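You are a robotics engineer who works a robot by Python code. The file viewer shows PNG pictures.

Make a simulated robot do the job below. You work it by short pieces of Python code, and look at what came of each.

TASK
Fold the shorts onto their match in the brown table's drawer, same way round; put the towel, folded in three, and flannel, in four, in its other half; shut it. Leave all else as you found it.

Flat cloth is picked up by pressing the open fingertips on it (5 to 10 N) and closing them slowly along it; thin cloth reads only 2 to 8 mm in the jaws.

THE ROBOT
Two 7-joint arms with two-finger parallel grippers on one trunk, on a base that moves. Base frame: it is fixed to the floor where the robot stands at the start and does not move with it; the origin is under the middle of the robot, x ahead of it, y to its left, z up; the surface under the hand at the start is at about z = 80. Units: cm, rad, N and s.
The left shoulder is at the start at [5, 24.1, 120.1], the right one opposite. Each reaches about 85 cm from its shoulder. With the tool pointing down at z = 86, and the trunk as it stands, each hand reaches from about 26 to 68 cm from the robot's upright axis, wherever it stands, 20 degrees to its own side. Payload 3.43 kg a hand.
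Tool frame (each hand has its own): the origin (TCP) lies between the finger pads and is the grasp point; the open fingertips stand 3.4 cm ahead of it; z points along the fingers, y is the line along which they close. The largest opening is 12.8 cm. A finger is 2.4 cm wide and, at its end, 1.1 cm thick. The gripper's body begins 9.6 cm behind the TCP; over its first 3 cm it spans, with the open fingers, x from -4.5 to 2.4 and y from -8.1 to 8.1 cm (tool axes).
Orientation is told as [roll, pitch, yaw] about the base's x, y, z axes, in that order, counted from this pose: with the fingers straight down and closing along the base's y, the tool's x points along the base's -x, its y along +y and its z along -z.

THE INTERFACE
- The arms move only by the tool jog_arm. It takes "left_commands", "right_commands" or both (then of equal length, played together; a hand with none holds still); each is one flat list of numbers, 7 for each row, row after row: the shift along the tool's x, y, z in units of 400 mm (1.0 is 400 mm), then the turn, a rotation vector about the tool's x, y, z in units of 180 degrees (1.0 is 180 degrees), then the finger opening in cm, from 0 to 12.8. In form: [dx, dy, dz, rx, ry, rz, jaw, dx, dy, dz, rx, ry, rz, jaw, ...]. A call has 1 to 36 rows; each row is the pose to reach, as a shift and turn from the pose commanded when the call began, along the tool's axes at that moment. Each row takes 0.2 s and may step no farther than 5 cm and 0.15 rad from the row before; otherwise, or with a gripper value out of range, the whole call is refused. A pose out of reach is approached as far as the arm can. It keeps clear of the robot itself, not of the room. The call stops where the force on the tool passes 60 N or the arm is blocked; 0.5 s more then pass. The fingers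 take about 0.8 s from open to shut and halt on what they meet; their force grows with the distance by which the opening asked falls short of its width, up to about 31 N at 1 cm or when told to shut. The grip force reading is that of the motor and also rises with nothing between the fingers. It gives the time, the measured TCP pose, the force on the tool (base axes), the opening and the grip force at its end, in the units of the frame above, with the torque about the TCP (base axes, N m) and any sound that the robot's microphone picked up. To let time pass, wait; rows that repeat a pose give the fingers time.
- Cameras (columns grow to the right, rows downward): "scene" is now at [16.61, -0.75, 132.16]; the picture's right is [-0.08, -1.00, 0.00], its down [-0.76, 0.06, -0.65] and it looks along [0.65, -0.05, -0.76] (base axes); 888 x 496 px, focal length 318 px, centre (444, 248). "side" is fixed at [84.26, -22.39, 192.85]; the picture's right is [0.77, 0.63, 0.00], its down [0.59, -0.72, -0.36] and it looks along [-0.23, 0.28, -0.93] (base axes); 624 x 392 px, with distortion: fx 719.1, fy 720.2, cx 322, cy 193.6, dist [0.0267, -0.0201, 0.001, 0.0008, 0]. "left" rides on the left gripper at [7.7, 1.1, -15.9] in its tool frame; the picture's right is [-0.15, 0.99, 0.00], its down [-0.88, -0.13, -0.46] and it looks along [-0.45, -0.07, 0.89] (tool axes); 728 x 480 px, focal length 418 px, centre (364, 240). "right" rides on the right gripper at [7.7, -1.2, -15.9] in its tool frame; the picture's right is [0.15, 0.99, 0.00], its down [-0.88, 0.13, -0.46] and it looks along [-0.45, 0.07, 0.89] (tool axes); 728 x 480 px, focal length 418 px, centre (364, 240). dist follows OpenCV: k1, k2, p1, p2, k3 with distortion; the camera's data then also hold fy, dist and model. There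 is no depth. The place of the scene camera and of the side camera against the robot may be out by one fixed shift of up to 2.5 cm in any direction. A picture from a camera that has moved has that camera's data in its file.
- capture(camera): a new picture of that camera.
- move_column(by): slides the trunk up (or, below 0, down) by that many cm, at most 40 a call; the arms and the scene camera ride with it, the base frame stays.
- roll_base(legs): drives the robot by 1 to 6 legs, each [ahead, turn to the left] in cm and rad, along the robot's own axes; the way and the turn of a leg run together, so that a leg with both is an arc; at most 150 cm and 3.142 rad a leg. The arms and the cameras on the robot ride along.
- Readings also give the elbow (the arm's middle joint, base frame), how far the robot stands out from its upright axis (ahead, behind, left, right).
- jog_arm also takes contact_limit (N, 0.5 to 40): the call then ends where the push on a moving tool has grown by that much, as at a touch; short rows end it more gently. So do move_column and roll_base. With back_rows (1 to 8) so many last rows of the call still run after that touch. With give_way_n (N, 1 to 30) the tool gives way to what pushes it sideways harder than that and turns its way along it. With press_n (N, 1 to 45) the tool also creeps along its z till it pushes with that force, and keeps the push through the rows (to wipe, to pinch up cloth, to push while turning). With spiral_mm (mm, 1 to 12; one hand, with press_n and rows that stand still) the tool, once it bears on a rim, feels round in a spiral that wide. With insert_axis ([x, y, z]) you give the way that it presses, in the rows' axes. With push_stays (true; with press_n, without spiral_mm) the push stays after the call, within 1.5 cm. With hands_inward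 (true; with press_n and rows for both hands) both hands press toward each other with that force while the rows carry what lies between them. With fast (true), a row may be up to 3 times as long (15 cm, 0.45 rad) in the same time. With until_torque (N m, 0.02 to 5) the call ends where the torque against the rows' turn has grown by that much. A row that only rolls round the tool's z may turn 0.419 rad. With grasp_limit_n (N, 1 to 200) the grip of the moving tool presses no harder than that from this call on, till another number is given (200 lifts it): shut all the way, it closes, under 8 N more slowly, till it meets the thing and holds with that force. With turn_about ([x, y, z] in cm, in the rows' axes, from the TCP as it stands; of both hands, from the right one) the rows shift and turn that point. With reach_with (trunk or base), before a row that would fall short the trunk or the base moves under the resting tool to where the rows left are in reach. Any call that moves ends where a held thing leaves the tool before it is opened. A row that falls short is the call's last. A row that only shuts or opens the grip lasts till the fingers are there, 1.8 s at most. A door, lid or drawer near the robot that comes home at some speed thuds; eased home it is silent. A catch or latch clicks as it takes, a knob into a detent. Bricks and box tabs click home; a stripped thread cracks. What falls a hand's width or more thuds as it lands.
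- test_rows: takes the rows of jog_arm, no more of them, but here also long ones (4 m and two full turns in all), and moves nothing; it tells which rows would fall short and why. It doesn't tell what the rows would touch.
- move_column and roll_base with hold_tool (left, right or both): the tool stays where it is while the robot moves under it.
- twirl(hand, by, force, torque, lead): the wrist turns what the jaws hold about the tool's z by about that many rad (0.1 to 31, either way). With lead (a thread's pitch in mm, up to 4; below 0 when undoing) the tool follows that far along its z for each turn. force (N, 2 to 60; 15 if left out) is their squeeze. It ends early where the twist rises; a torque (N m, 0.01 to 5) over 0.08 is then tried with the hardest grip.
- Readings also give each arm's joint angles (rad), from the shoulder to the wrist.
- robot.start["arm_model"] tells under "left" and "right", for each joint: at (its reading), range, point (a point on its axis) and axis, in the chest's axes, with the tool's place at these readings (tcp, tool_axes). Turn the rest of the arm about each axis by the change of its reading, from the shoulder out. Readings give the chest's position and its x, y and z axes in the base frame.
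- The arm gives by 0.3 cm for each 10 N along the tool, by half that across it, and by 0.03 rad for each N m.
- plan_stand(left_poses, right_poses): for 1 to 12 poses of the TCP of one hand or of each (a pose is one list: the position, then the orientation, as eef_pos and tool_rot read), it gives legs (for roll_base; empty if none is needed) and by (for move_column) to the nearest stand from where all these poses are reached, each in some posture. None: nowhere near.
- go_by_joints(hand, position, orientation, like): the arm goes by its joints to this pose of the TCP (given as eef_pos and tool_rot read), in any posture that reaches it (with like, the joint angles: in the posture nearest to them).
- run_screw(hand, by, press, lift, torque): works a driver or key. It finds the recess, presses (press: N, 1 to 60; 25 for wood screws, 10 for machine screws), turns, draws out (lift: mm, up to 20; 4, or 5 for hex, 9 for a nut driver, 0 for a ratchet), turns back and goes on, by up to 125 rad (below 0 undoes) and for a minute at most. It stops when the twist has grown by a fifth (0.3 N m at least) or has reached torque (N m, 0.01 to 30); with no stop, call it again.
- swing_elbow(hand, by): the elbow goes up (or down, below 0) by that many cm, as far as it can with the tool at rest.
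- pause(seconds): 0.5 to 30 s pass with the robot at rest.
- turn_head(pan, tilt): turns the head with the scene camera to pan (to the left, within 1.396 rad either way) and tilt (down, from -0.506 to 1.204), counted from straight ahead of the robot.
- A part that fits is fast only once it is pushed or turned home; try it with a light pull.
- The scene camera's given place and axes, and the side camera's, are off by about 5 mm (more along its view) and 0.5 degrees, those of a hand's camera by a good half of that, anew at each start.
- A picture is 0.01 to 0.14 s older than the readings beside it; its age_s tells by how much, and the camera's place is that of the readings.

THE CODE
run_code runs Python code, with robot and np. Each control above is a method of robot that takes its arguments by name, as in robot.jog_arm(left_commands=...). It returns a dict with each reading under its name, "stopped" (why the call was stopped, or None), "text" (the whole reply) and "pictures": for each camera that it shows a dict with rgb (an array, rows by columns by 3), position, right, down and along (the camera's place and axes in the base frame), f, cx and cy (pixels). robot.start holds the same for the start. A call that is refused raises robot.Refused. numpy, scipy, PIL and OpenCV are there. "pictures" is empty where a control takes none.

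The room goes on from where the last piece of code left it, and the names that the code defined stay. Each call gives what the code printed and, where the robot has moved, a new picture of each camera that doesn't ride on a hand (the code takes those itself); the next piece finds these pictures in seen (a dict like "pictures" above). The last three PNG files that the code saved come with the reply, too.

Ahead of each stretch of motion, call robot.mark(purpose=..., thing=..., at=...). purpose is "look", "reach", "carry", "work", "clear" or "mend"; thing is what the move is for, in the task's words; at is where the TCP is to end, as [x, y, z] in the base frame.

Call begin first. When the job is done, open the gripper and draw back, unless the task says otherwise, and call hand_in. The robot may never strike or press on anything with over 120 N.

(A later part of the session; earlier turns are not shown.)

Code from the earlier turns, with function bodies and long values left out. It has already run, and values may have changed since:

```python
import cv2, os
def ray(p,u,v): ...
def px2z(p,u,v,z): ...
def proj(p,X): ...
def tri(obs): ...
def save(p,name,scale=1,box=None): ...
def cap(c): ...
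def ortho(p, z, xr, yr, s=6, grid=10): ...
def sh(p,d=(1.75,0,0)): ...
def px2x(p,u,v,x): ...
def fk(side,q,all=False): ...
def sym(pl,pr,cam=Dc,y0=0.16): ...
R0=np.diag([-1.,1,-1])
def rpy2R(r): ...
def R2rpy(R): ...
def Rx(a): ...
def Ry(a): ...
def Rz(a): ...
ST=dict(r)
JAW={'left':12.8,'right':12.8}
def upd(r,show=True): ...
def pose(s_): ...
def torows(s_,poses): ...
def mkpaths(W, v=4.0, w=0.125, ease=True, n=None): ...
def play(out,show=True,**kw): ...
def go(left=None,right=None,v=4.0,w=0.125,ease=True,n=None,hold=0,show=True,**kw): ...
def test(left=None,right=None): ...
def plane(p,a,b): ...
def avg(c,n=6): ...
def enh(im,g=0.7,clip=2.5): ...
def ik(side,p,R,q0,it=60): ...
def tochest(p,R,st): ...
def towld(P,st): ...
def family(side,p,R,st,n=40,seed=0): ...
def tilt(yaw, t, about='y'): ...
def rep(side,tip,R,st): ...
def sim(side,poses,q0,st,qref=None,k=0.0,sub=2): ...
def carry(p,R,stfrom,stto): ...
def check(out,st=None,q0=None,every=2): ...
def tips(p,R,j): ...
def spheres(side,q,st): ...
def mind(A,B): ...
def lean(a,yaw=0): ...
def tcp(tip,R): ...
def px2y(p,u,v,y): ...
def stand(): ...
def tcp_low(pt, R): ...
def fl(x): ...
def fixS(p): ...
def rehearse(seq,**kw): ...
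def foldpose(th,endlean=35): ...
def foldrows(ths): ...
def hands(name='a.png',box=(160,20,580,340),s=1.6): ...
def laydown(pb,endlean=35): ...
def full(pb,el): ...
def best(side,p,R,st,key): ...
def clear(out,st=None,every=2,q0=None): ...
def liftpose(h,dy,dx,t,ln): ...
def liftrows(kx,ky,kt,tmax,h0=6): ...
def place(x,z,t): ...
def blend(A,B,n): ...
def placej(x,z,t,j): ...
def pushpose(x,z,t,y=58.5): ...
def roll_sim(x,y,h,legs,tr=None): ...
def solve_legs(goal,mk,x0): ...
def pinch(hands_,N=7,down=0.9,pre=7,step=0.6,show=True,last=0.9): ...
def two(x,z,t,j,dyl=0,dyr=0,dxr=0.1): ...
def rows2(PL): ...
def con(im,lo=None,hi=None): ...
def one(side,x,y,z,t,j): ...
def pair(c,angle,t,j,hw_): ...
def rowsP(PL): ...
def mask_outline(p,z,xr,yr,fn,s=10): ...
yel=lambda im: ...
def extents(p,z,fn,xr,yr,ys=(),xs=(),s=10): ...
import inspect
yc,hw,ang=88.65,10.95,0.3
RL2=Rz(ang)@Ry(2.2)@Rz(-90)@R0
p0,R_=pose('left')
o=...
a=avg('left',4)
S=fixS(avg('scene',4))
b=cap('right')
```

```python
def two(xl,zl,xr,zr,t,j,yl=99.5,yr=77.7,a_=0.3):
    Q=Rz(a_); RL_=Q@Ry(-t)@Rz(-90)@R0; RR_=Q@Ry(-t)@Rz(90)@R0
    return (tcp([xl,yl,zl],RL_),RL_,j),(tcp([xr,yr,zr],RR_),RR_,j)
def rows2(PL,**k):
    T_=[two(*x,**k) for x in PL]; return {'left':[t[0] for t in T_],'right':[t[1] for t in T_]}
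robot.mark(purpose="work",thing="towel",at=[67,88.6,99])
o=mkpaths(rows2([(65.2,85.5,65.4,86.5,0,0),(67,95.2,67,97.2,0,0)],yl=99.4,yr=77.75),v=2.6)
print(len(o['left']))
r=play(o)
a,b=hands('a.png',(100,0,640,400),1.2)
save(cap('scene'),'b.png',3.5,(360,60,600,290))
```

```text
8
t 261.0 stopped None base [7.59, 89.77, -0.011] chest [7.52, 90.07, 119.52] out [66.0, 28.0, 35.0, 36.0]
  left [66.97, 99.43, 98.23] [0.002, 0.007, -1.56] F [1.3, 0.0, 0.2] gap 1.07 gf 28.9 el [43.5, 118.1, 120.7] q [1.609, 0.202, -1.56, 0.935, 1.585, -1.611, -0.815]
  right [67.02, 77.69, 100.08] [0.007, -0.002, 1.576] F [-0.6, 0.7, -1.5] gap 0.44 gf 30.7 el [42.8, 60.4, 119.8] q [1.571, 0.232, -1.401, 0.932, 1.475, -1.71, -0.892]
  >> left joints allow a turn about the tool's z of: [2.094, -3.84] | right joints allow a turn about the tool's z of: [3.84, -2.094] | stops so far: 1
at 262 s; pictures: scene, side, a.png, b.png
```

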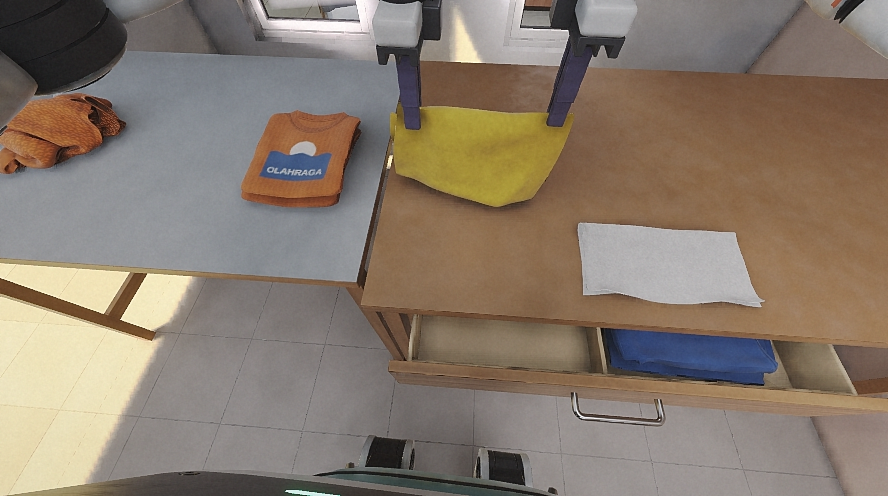

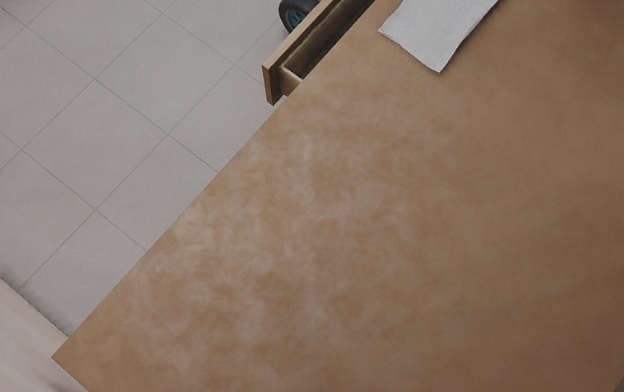

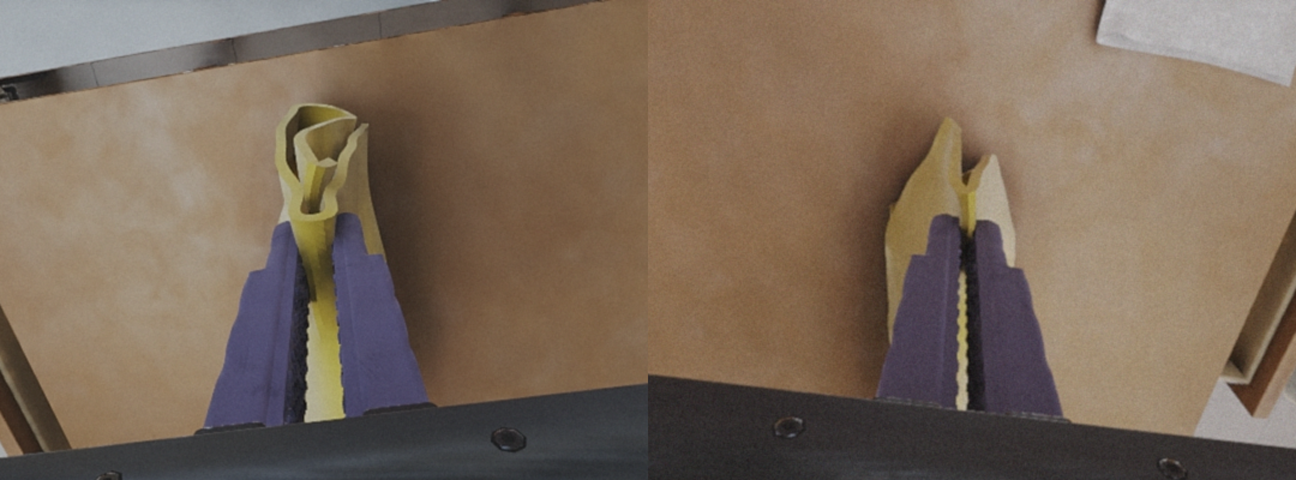

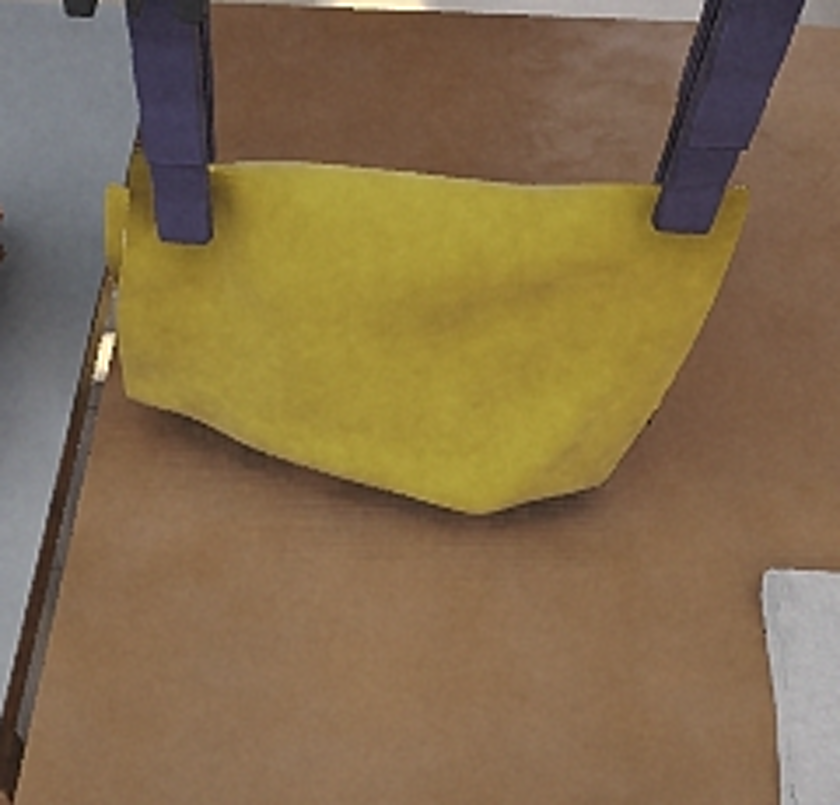

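```python
S=fixS(avg('scene',4))
def vert(p,x,yr,zr,s=14,grid=5):
    ys=np.arange(yr[1],yr[0],-1/s); zs=np.arange(zr[1],zr[0],-1/s)
    Z,Y=np.meshgrid(zs,ys,indexing='ij'); uv,zz=proj(p,np.stack([np.full_like(Y,x),Y,Z],-1))
    im=cv2.remap(p['rgb'],uv[...,0].astype(np.float32),uv[...,1].astype(np.float32),cv2.INTER_CUBIC).copy(); ov=im.copy()
    for z in np.arange(np.ceil(zr[0]/grid)*grid,zr[1],grid):
        r=int((zr[1]-z)*s); cv2.line(ov,(0,r),(im.shape[1],r),(255,255,255),1); cv2.putText(im,'%g'%z,(2,r-2),0,0.4,(255,40,40),1)
    for y in np.arange(np.ceil(yr[0]/grid)*grid,yr[1],grid):
        c=int((yr[1]-y)*s); cv2.line(ov,(c,0),(c,im.shape[0]),(255,255,255),1); cv2.putText(im,'%g'%y,(c+2,12),0,0.4,(255,40,40),1)
    return cv2.addWeighted(im,0.75,ov,0.25,0)
save(vert(S,66,(68,110),(74,104),18),'a.png')
a,b=avg('left',4),avg('right',4)
save(np.hstack([a['rgb'][60:380,280:460],b['rgb'][60:380,260:440]]),'b.png',3)
lay=rows2([(62,90.2,61,91.8,17,0),(56.5,84.6,55,85.0,35,0),(54.3,82.3,52.5,81.9,42,0)],yl=99.4,yr=77.75)
print(test(lay['left'],lay['right']))
olay=mkpaths(lay,v=2.8); clear(olay,every=3)
print(stand())
```

```text
every row is in reach
0 L [66.17 99.42 97.63] el [ 43.3  119.86 120.47] e0.0 | R [66.05 77.7  99.49] el [ 42.42  58.5  119.27] e0.0 gap 10.6 wall 52.5
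3 L [60.55 99.39 93.06] el [ 41.17 126.73 118.7 ] e0.0 | R [59.5  77.74 94.61] el [ 39.08  50.64 116.01] e0.0 gap 10.7 wall 44.6
6 L [55.11 99.39 87.93] el [ 40.05 128.36 115.16] e0.0 | R [53.66 77.74 88.47] el [ 36.48  48.11 111.68] e0.0 gap 10.7 wall 42.1
9 L [52.02 99.39 84.83] el [ 39.64 127.67 111.74] e0.0 | R [50.22 77.74 84.43] el [ 35.    48.19 107.94] e0.0 gap 10.7 wall 42.2
(7.52, 90.07, np.float64(-0.6302535746439055), 119.52)
at 262 s; pictures: scene, side, a.png, b.png
```

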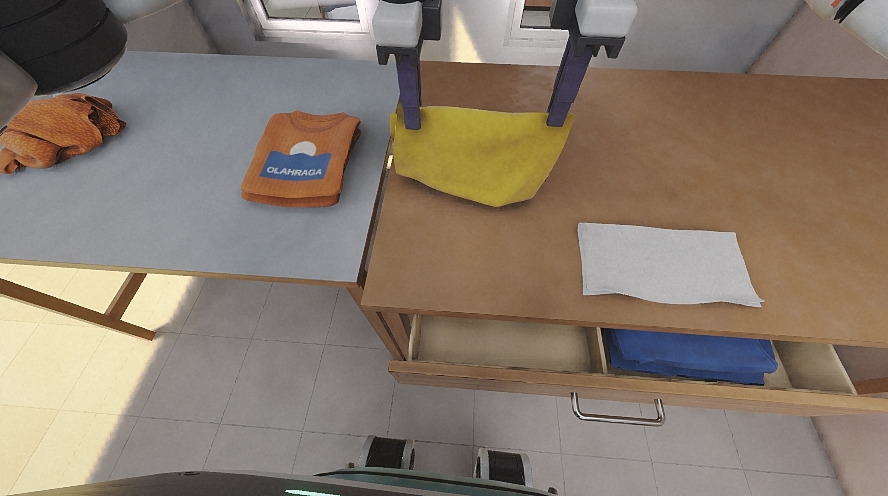

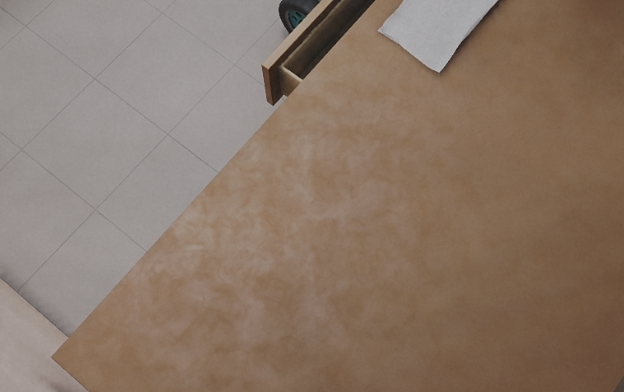

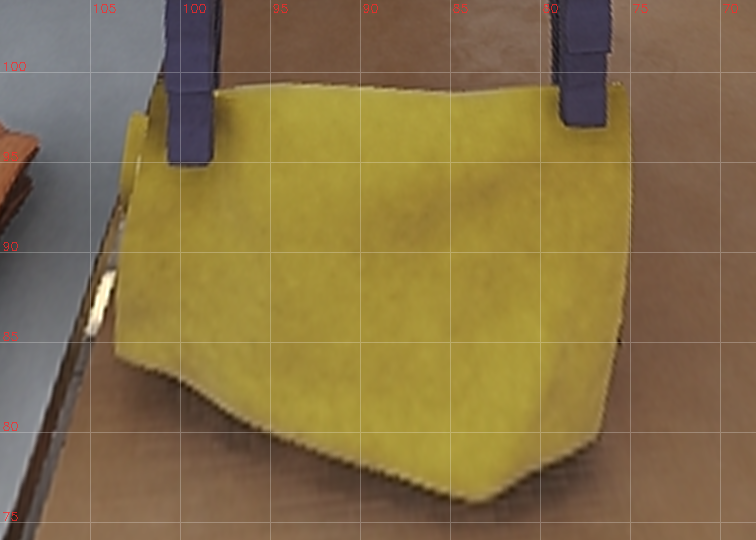

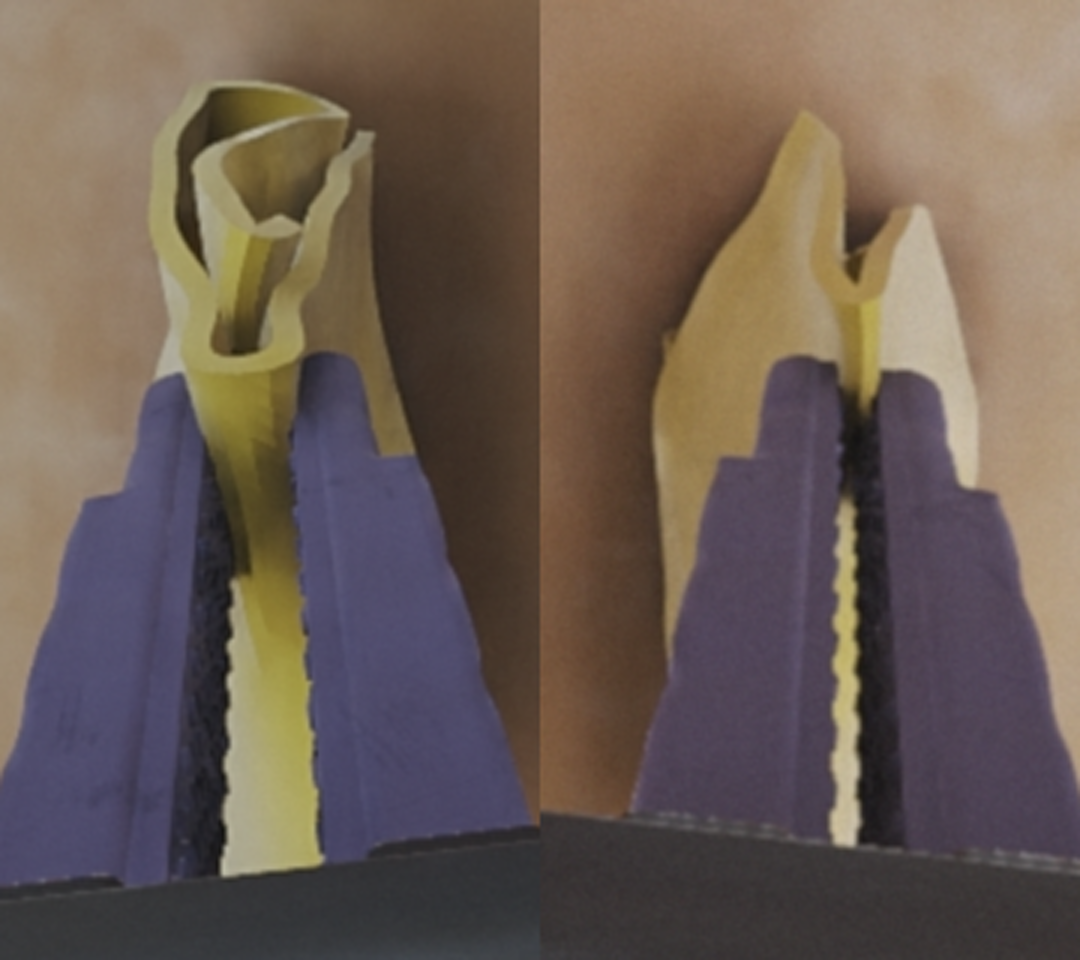

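```python
robot.mark(purpose="mend",thing="towel",at=[38.5,89.3,84.3])
r=play(olay,False)
r=upd(robot.roll_base(legs=[[-12.7,0.02]]),True)
for s_ in('left','right'):
    p_,R_=pose(s_); print(s_,'tips',p_+3.4*R_[:,2])
a,b=hands('a.png',(100,0,640,400),1.2)
S=fixS(cap('scene'))
save(ortho(S,80.1,(25,70),(66,112),14,5),'b.png')
```

```text
t 265.6 stopped None base [-4.62, 90.01, 0.01] chest [-4.98, 90.09, 119.78] out [48.0, 28.0, 45.0, 48.0]
  left [39.37, 100.33, 84.85] [0.738, -0.005, -1.552] F [1.4, 0.4, 0.5] gap 1.07 gf 28.5 el [26.2, 128.5, 111.7] q [1.302, 0.527, -1.953, 2.143, 0.347, -1.47, 0.323]
  right [38.02, 78.72, 84.39] [-0.735, 0.002, 1.592] F [-0.4, -0.8, -0.5] gap 0.41 gf 30.6 el [23.3, 48.9, 107.6] q [1.096, 0.656, -1.787, 2.213, 0.225, -1.504, 0.154]
  >> stops so far: 1
left tips [ 41.66 100.36  82.33]
right tips [40.3  78.76 81.87]
at 266 s; pictures: scene, side, a.png, b.png
```

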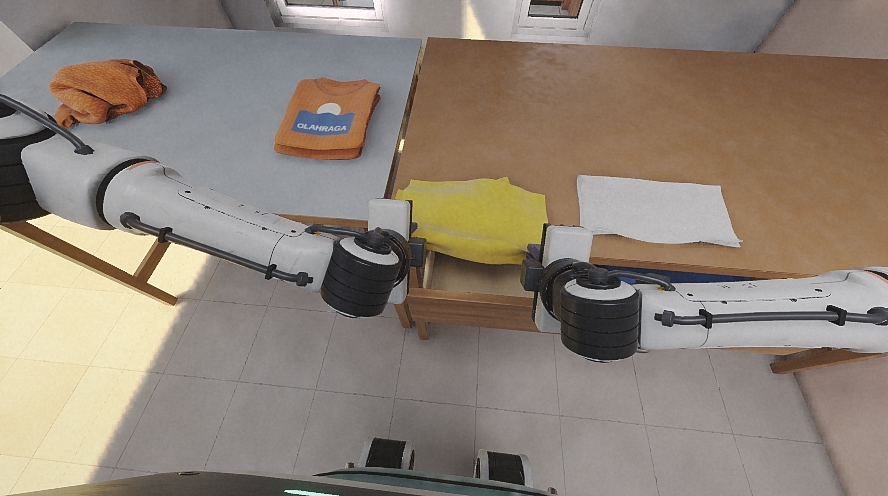

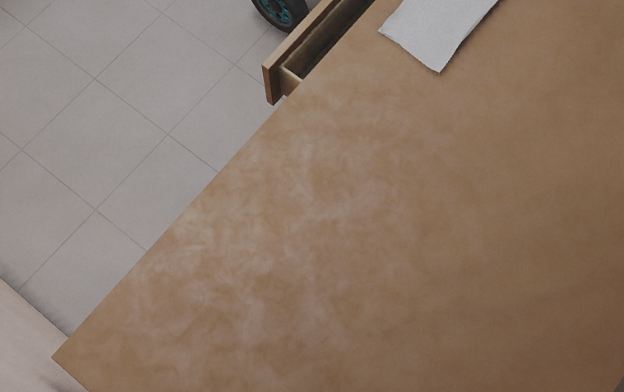

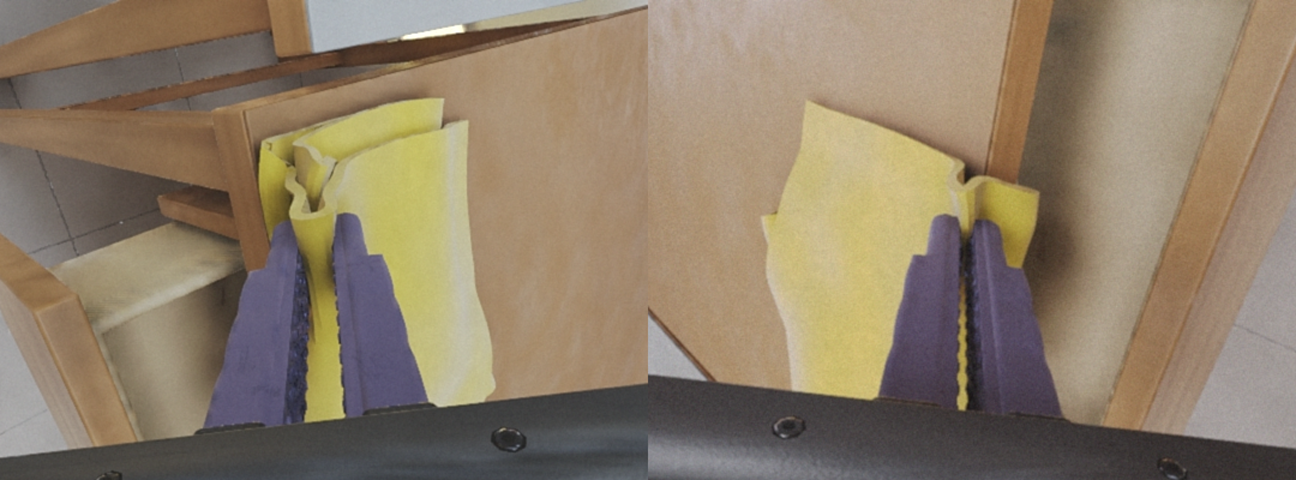

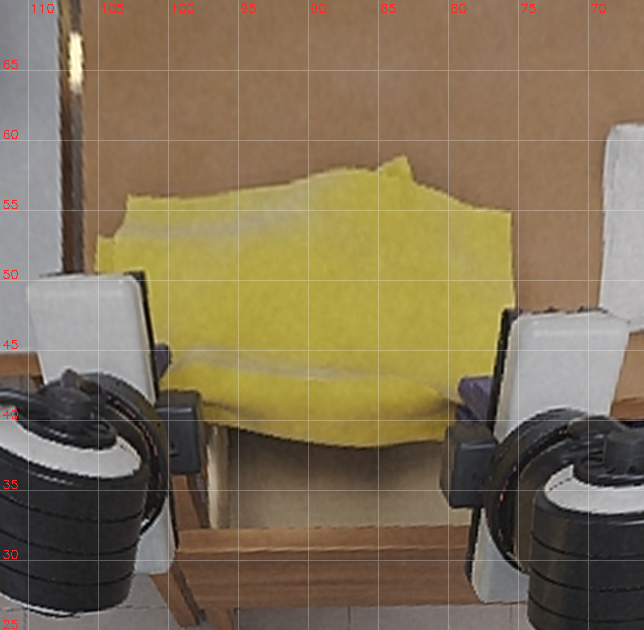

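```python
a,b=avg('left',4),avg('right',4)
save(np.hstack([ortho(a,77.1,(26,50),(84,110),22,2),ortho(b,77.1,(26,50),(64,90),22,2)]),'a.png')
save(np.hstack([ortho(a,80.1,(32,60),(84,110),22,2),ortho(b,80.1,(32,60),(64,90),22,2)]),'b.png')
save(a['rgb'][60:330,240:500],'c.png',3.5)
print(stand(),ST['left_joint angles'])
```

```text
(-4.98, 90.09, np.float64(0.5729577951308232), 119.78) [1.302, 0.527, -1.953, 2.143, 0.347, -1.47, 0.323]
at 266 s; pictures: a.png, b.png, c.png
```

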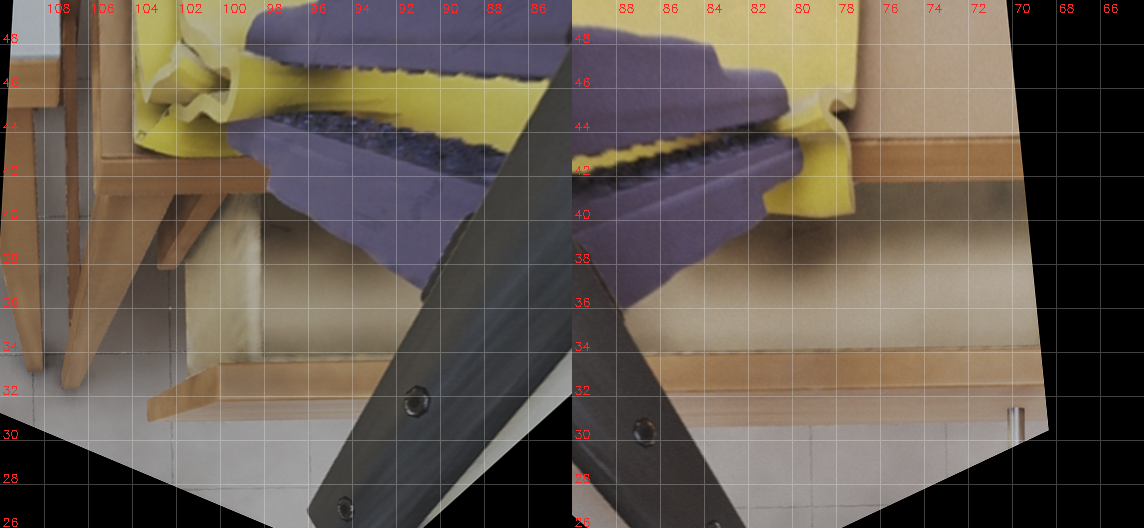

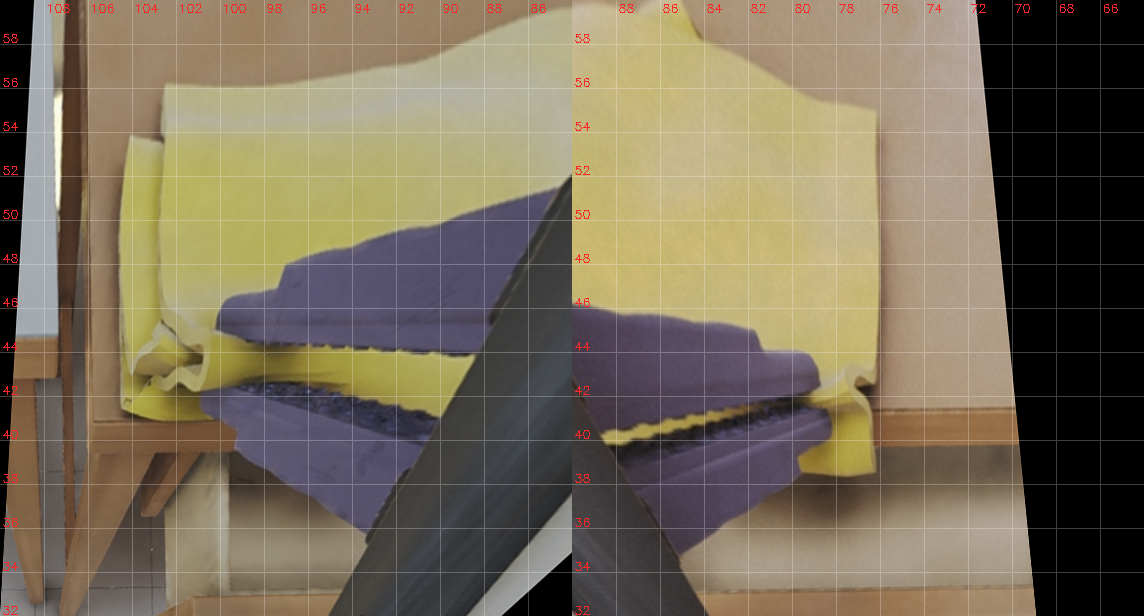

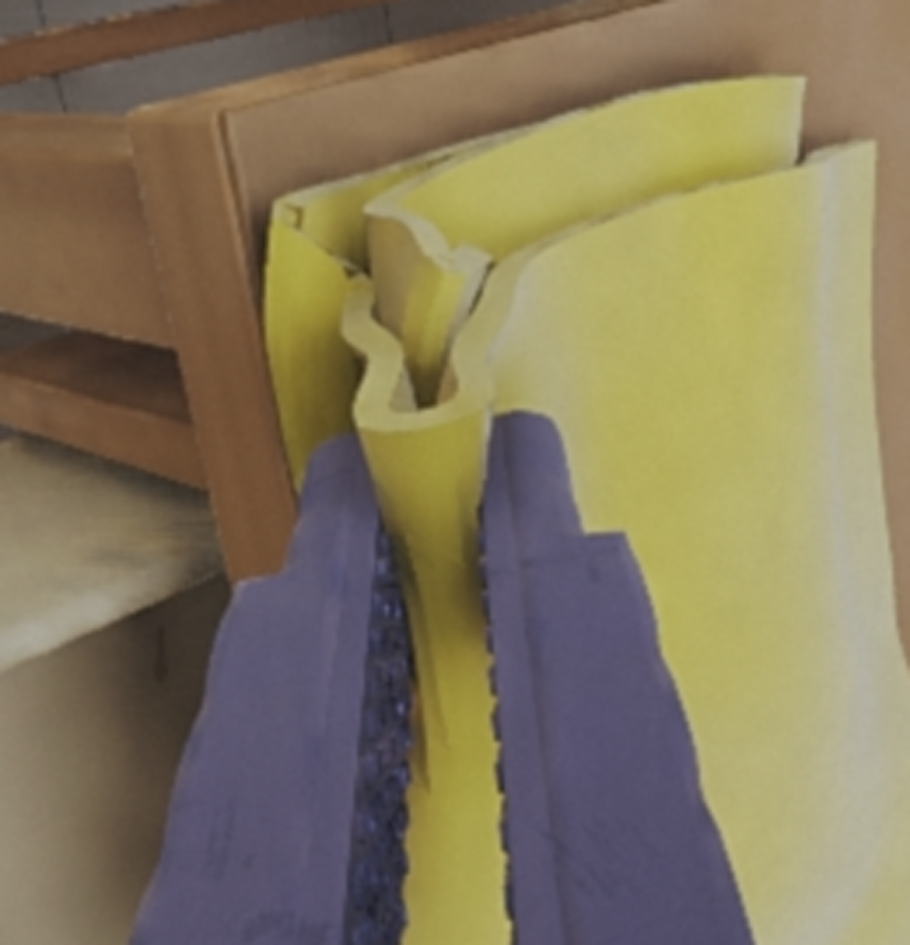

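```python
def Lp(x,y,z,t,j,a_=0.8):
    R_=Rz(a_)@Ry(-t)@Rz(-90)@R0; return (tcp([x,y,z],R_),R_,j)
def Rp(x,y,z,t,j,a_=0.8):
    R_=Rz(a_)@Ry(-t)@Rz(90)@R0; return (tcp([x,y,z],R_),R_,j)
ol={'left':[Lp(41.55,100.36,82.45,42,2.2,1.2),Lp(40.8,100.36,82.35,38,2.2,1.2),Lp(39.7,100.3,82.1,33,2.2,1.2),Lp(38.4,100.2,81.9,27,2.2,1.1),Lp(37.0,99.6,81.9,20,2.4,1.0),Lp(35.3,98.4,81.8,13,2.9),Lp(33.8,96.8,81.0,6,3.4),Lp(33.0,95.8,79.3,1,3.5),Lp(32.85,95.5,77.0,0,3.5),Lp(32.85,95.5,75.4,0,3.4),Lp(32.85,95.5,74.9,0,2.9)]}
print(test(ol['left']))
q=clear(ol,every=2)
st2=(-25,89.9,0.57,119.8)
pl=[(p_+[-20,-0.2,0],R_,j_) for p_,R_,j_ in [ol['left'][-1]]]+[Lp(12.85-k*3.2,95.3-k*0.04,74.9,-2*k,2.9) for k in range(1,5)]
check({'left':pl},st2,{'left':q['left']},1)
```

```text
every row is in reach
0 L [ 39.28 100.31  84.98] el [ 26.22 128.46 111.78] e0.0 | R  el [ 23.14  48.89 107.62] e0.0 gap 10.6 wall 42.9
2 L [ 37.85 100.26  84.95] el [ 26.27 128.92 112.85] e0.0 | R  el [ 23.14  48.89 107.62] e0.0 gap 10.7 wall 42.9
4 L [35.84 99.58 85.09] el [ 26.63 128.74 113.94] e0.0 | R  el [ 23.14  48.89 107.62] e0.0 gap 10.4 wall 42.9
6 L [33.44 96.8  84.38] el [ 27.77 126.13 113.44] e0.0 | R  el [ 23.14  48.89 107.62] e0.0 gap 7.8 wall 42.9
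8 L [32.85 95.5  80.4 ] el [ 27.88 124.28 111.15] e0.0 | R  el [ 23.14  48.89 107.62] e0.0 gap 6.4 wall 42.9
10 L [32.85 95.5  78.3 ] el [ 27.66 123.96 110.11] e0.0 | R  el [ 23.14  48.89 107.62] e0.0 gap 6.4 wall 42.9
left 0 [12.85 95.3  78.3 ] el [  7.64 123.75 110.12] [ 1.25  0.37 -1.78  1.76  1.21 -1.32 -0.1 ] 
left 1 [ 9.77 95.26 78.3 ] el [  7.37 124.12 109.73] [ 1.24  0.38 -1.79  1.83  1.21 -1.33 -0.04] 
left 2 [ 6.69 95.22 78.29] el [  7.1  124.36 109.25] [ 1.22  0.39 -1.8   1.9   1.21 -1.35  0.02] 
left 3 [ 3.61 95.18 78.28] el [  6.83 124.47 108.67] [ 1.2   0.39 -1.81  1.97  1.2  -1.36  0.08] 
left 4 [ 0.52 95.15 78.27] el [  6.55 124.45 108.  ] [ 1.17  0.39 -1.83  2.03  1.19 -1.37  0.14]
at 266 s; pictures: scene, side
```

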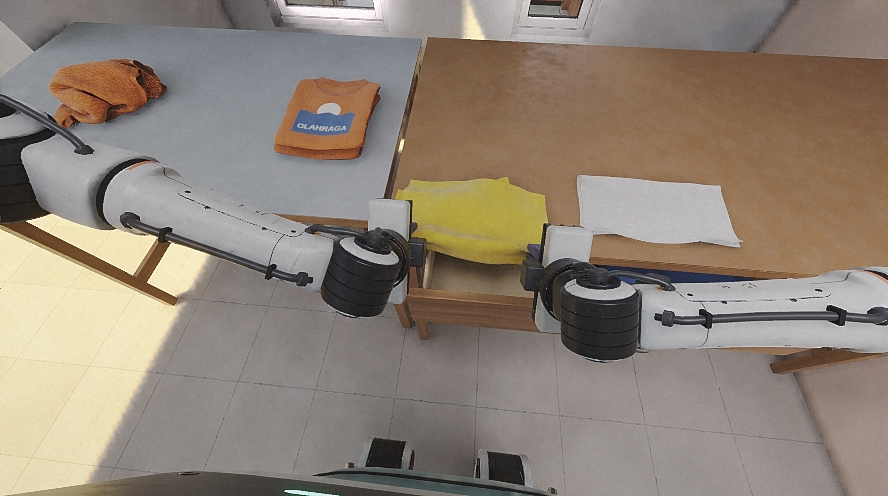

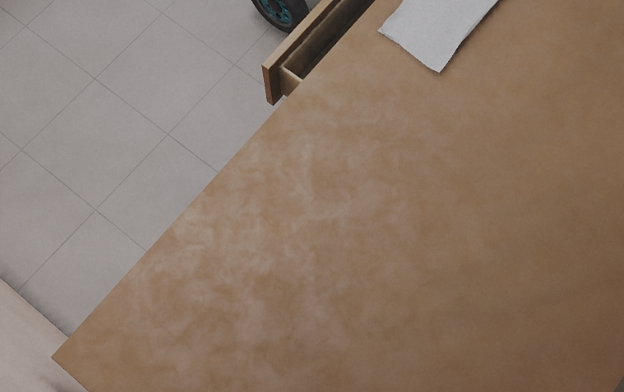

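```python
robot.mark(purpose="reach",thing="drawer",at=[32.85,95.5,78.3])
r=play({'left':ol['left'][:8]})
a=avg('left',3)
save(a,'a.png',1.5)
save(ortho(a,77.1,(26,50),(84,110),22,2),'b.png')
```

```text
t 267.7 stopped None base [-5.08, 90.14, 0.006] chest [-5.0, 90.11, 119.79] out [46.0, 28.0, 40.0, 48.0]
  left [32.87, 95.79, 82.77] [0.016, -0.004, -1.552] F [0.1, 1.3, 1.3] gap 3.4 gf 0.2 el [27.9, 124.9, 112.4] q [1.326, 0.403, -1.735, 1.85, 1.264, -1.384, -0.07]
  right [37.99, 78.74, 84.38] [-0.735, 0.003, 1.592] F [-0.2, -0.8, -0.6] gap 0.41 gf 31.2 el [23.2, 49.0, 107.6] q [1.096, 0.654, -1.787, 2.213, 0.225, -1.504, 0.154]
  >> left joints allow a turn about the tool's z of: [2.967, -3.491] | stops so far: 1
at 268 s; pictures: scene, side, a.png, b.png
```

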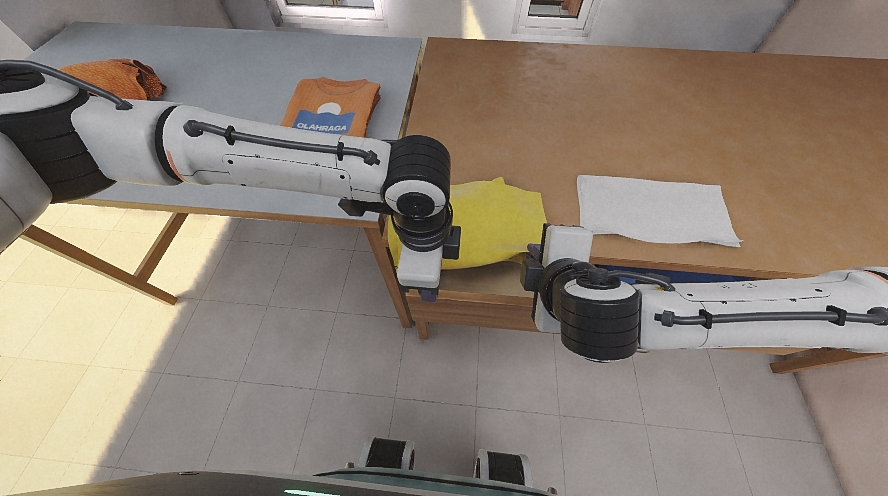

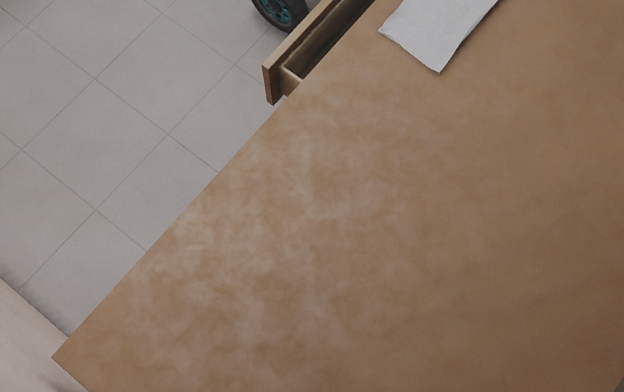

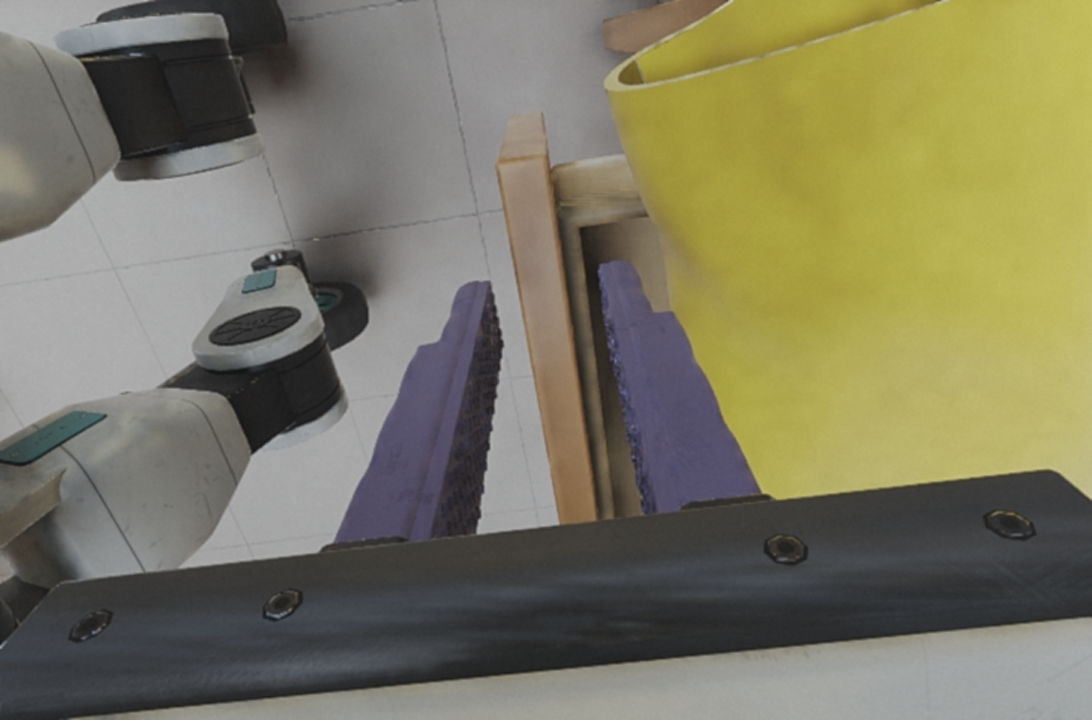

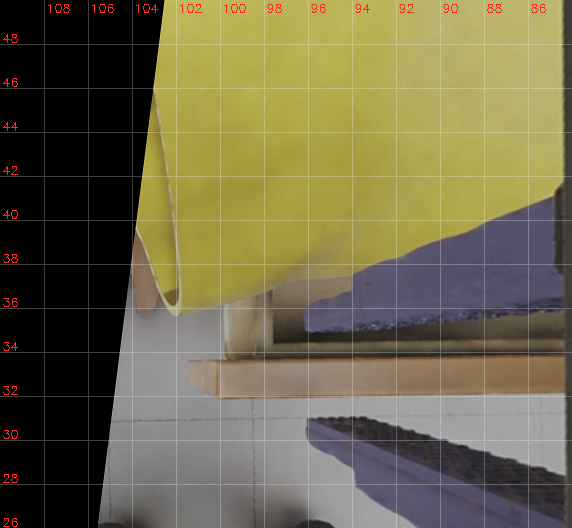

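```python
r=play({'left':[Lp(32.85,95.6,77.6,0,3.0),Lp(32.85,95.5,75.8,0,2.9),Lp(32.85,95.5,75.0,0,2.7)]})
robot.mark(purpose="work",thing="drawer",at=[0.5,95.1,78.3])
r=upd(robot.roll_base(legs=[[-20,0.004]],hold_tool='right'),True)
a,b=hands('a.png',(100,0,640,400),1.2)
```

```text
t 269.1 stopped None base [-5.08, 90.14, 0.006] chest [-4.99, 90.1, 119.78] out [46.0, 28.0, 39.0, 48.0]
  left [32.94, 95.55, 78.29] [-0.004, 0.009, -1.562] F [-0.2, 0.8, 0.6] gap 2.59 gf 0.1 el [27.6, 123.8, 110.0] q [1.248, 0.365, -1.777, 1.747, 1.21, -1.33, -0.113]
  right [38.0, 78.71, 84.37] [-0.735, 0.003, 1.592] F [-0.3, -0.7, -0.5] gap 0.41 gf 31.1 el [23.2, 48.9, 107.6] q [1.096, 0.656, -1.787, 2.213, 0.225, -1.504, 0.154]
  >> left joints allow a turn about the tool's z of: [2.967, -3.84] | stops so far: 1
t 274.6 stopped None base [-24.75, 90.11, 0.016] chest [-24.75, 89.83, 119.74] out [66.0, 28.0, 39.0, 43.0]
  left [13.16, 95.41, 78.37] [0.003, 0.005, -1.557] F [2.4, 0.2, 1.4] gap 2.63 gf 1.2 el [7.7, 123.8, 110.0] q [1.25, 0.367, -1.775, 1.756, 1.203, -1.328, -0.105]
  right [38.24, 78.71, 84.33] [-0.735, 0.002, 1.595] F [-1.7, 0.1, -0.2] gap 0.41 gf 30.8 el [7.4, 53.6, 110.0] q [1.227, 0.483, -1.655, 1.51, 0.527, -1.049, -0.204]
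  >> stops so far: 1
at 275 s; pictures: scene, side, a.png
```

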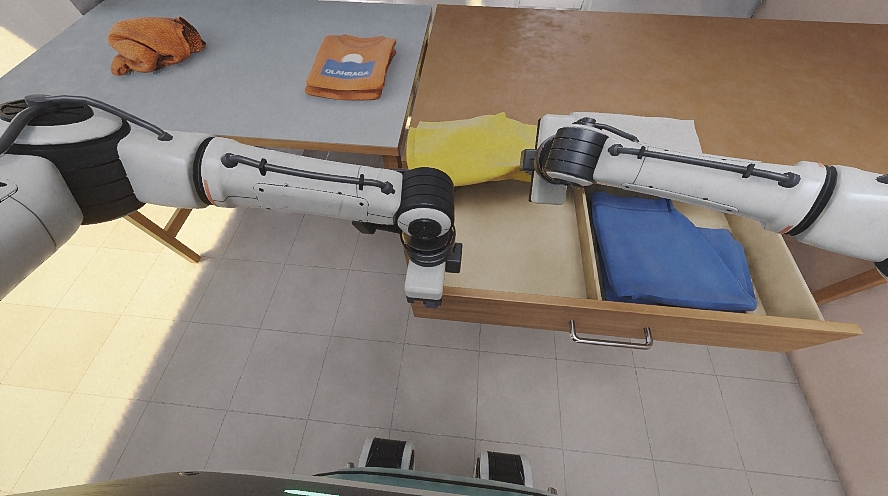

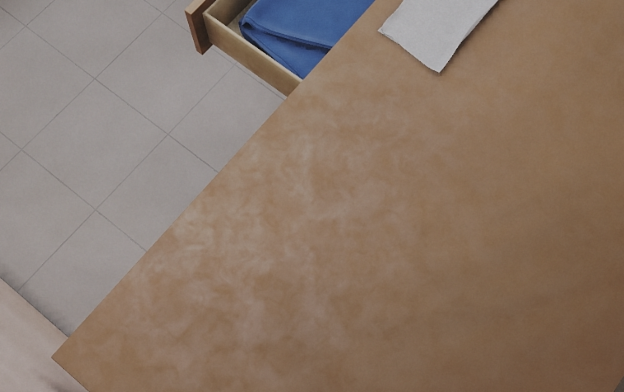

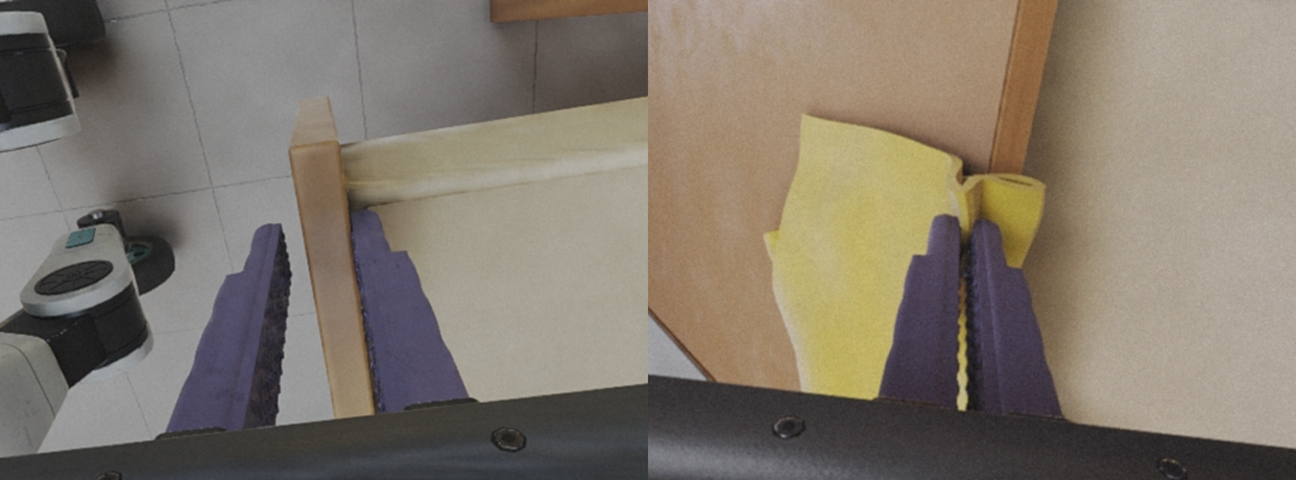

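```python
o=mkpaths({'left':[Lp(1.9,95.27,75.0,-6,2.7)]},v=2.6)
r=play(o,False)
r=play({'left':[Lp(1.9-0.4*k,95.27,75.0,-6,2.7) for k in (1,2,3,4)]},contact_limit=10)
S=fixS(avg('scene',3))
save(S,'a.png',2.4,(370,80,860,440))
save(ortho(S,81,(30,66),(68,112),16,5),'b.png')
```

```text
t 277.4 stopped stopped in row 4 (left hand): the force on the tool changed by as much as was asked; the commanded pose now lies on the row's line, as far along as the tool got base [-24.77, 90.11, 0.016] chest [-24.75, 89.83, 119.64] out [66.0, 28.0, 40.0, 43.0]
  left [1.87, 95.27, 78.37] [-0.092, 0.002, -1.553] F [5.8, -1.2, 0.2] gap 2.66 gf 2.3 el [6.6, 124.6, 108.0] q [1.182, 0.396, -1.82, 2.039, 1.154, -1.384, 0.148]
  right [38.16, 78.7, 84.21] [-0.735, 0.002, 1.595] F [-0.5, -0.4, -0.1] gap 0.41 gf 30.7 el [7.4, 53.6, 109.9] q [1.227, 0.483, -1.655, 1.513, 0.525, -1.051, -0.204]
  >> left joints allow a turn about the tool's z of: [3.316, -3.316] | stops so far: 1 | stopped in row 4 (left hand): the force on the tool changed by as much as was asked; the commanded pose now lies on the row's line, as far along as the tool got
at 277 s; pictures: scene, side, a.png, b.png
```

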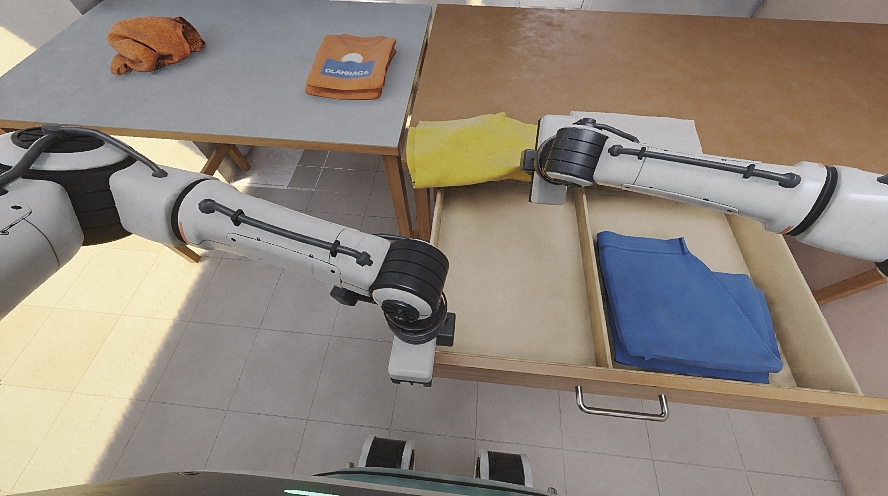

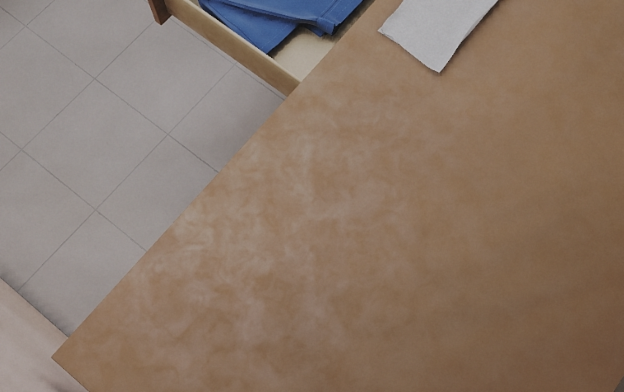

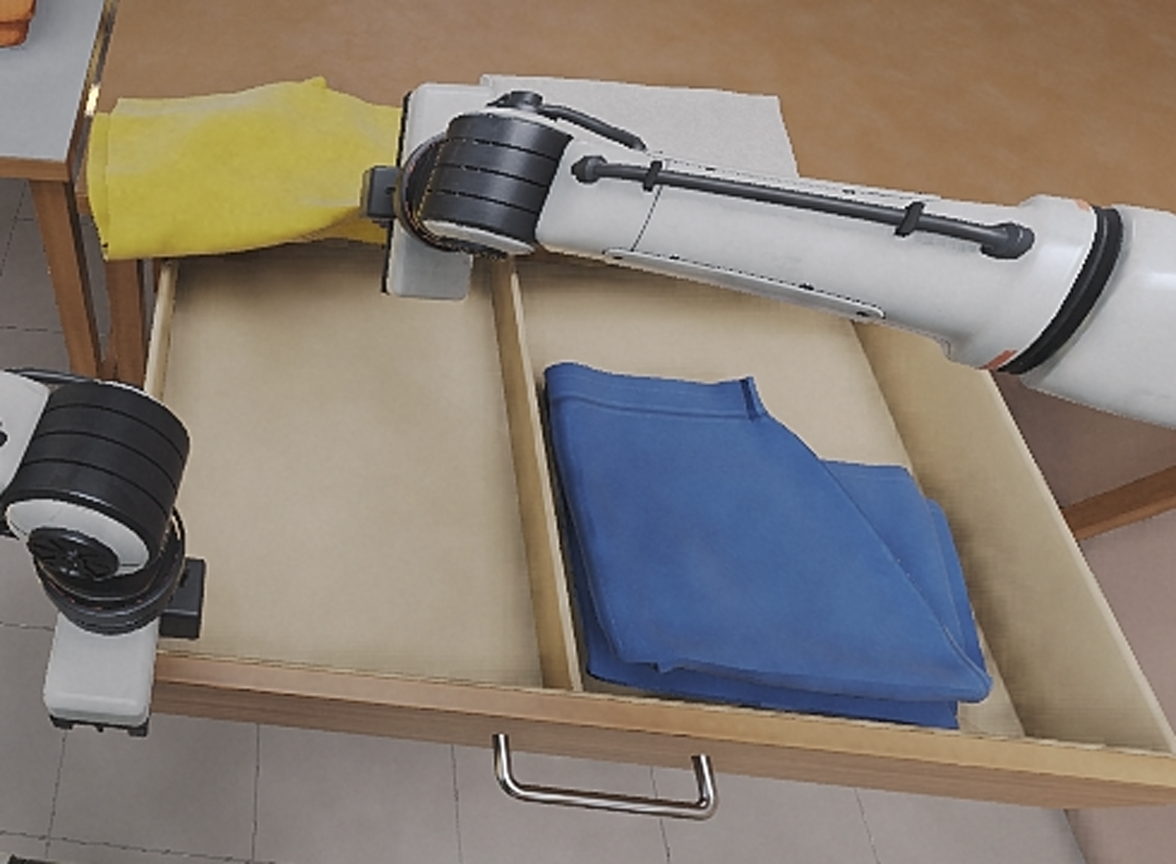

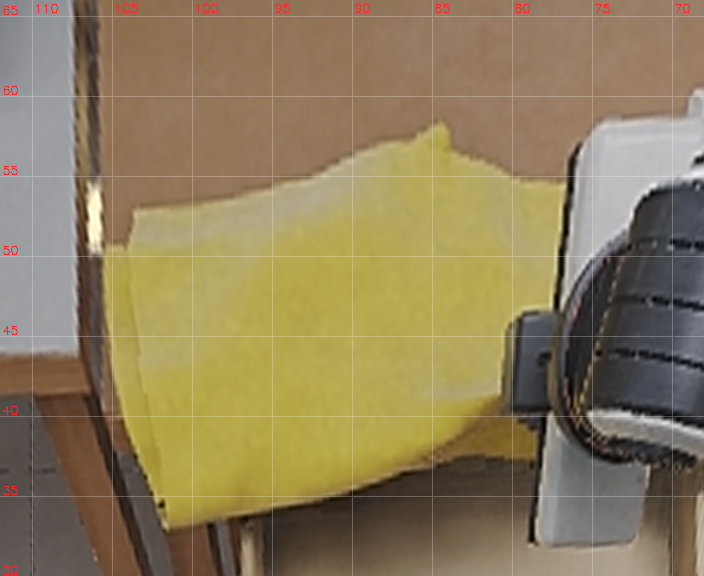

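```python
W=[Lp(1.9,95.3,78.5,-4,3.5),Lp(5,95.5,81.5,6,4.2),Lp(17,96,82.5,38,5),Lp(28,96,80.3,65,5),Lp(32.5,96,79.5,70,5)]
print(test(W))
o=mkpaths({'left':W},v=3.6); q=clear(o,every=3)
robot.mark(purpose="reach",thing="towel",at=[35.3,96,79.8])
r=play(o)
a=avg('left',4); b=cap('right'); S=fixS(avg('scene',2))
save(a,'a.png',1.8)
```

```text
every row is in reach
0 L [ 1.92 95.28 79.93] el [  6.93 124.72 108.78] e0.0 | R  el [  7.49  53.59 109.91] e0.0 gap 14.1 wall 47.6
3 L [ 6.37 95.61 84.99] el [  8.1  124.58 112.15] e0.0 | R  el [  7.49  53.59 109.91] e0.0 gap 11.8 wall 47.6
6 L [13.17 95.95 85.17] el [  8.44 123.77 112.34] e0.0 | R  el [  7.49  53.59 109.91] e0.0 gap 10.8 wall 47.6
9 L [20.49 95.96 83.48] el [  8.44 121.9  110.35] e0.0 | R  el [  7.49  53.59 109.91] e0.0 gap 10.2 wall 47.6
12 L [28.44 95.96 80.86] el [  8.07 119.32 107.76] e0.0 | R  el [  7.49  53.59 109.91] e0.0 gap 9.4 wall 47.6
13 L [29.31 95.96 80.66] el [  8.05 119.05 107.58] e0.0 | R  el [  7.49  53.59 109.91] e0.0 gap 9.1 wall 47.6
t 280.8 stopped None base [-24.76, 90.11, 0.016] chest [-24.78, 89.83, 119.61] out [66.0, 28.0, 36.0, 43.0]
  left [29.2, 95.74, 80.12] [1.206, 0.002, -1.56] F [-0.4, 2.0, 0.6] gap 4.88 gf 0.0 el [7.8, 119.1, 107.2] q [1.192, 0.202, -2.201, 1.602, -0.134, -1.443, 0.635]
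  right [38.16, 78.7, 84.28] [-0.735, 0.002, 1.595] F [-0.7, -0.6, 0.1] gap 0.41 gf 30.8 el [7.4, 53.5, 109.9] q [1.227, 0.483, -1.655, 1.513, 0.527, -1.052, -0.204]
  >> left joints allow a turn about the tool's z of: [3.84, -3.491] | stops so far: 1
at 281 s; pictures: scene, side, a.png
```

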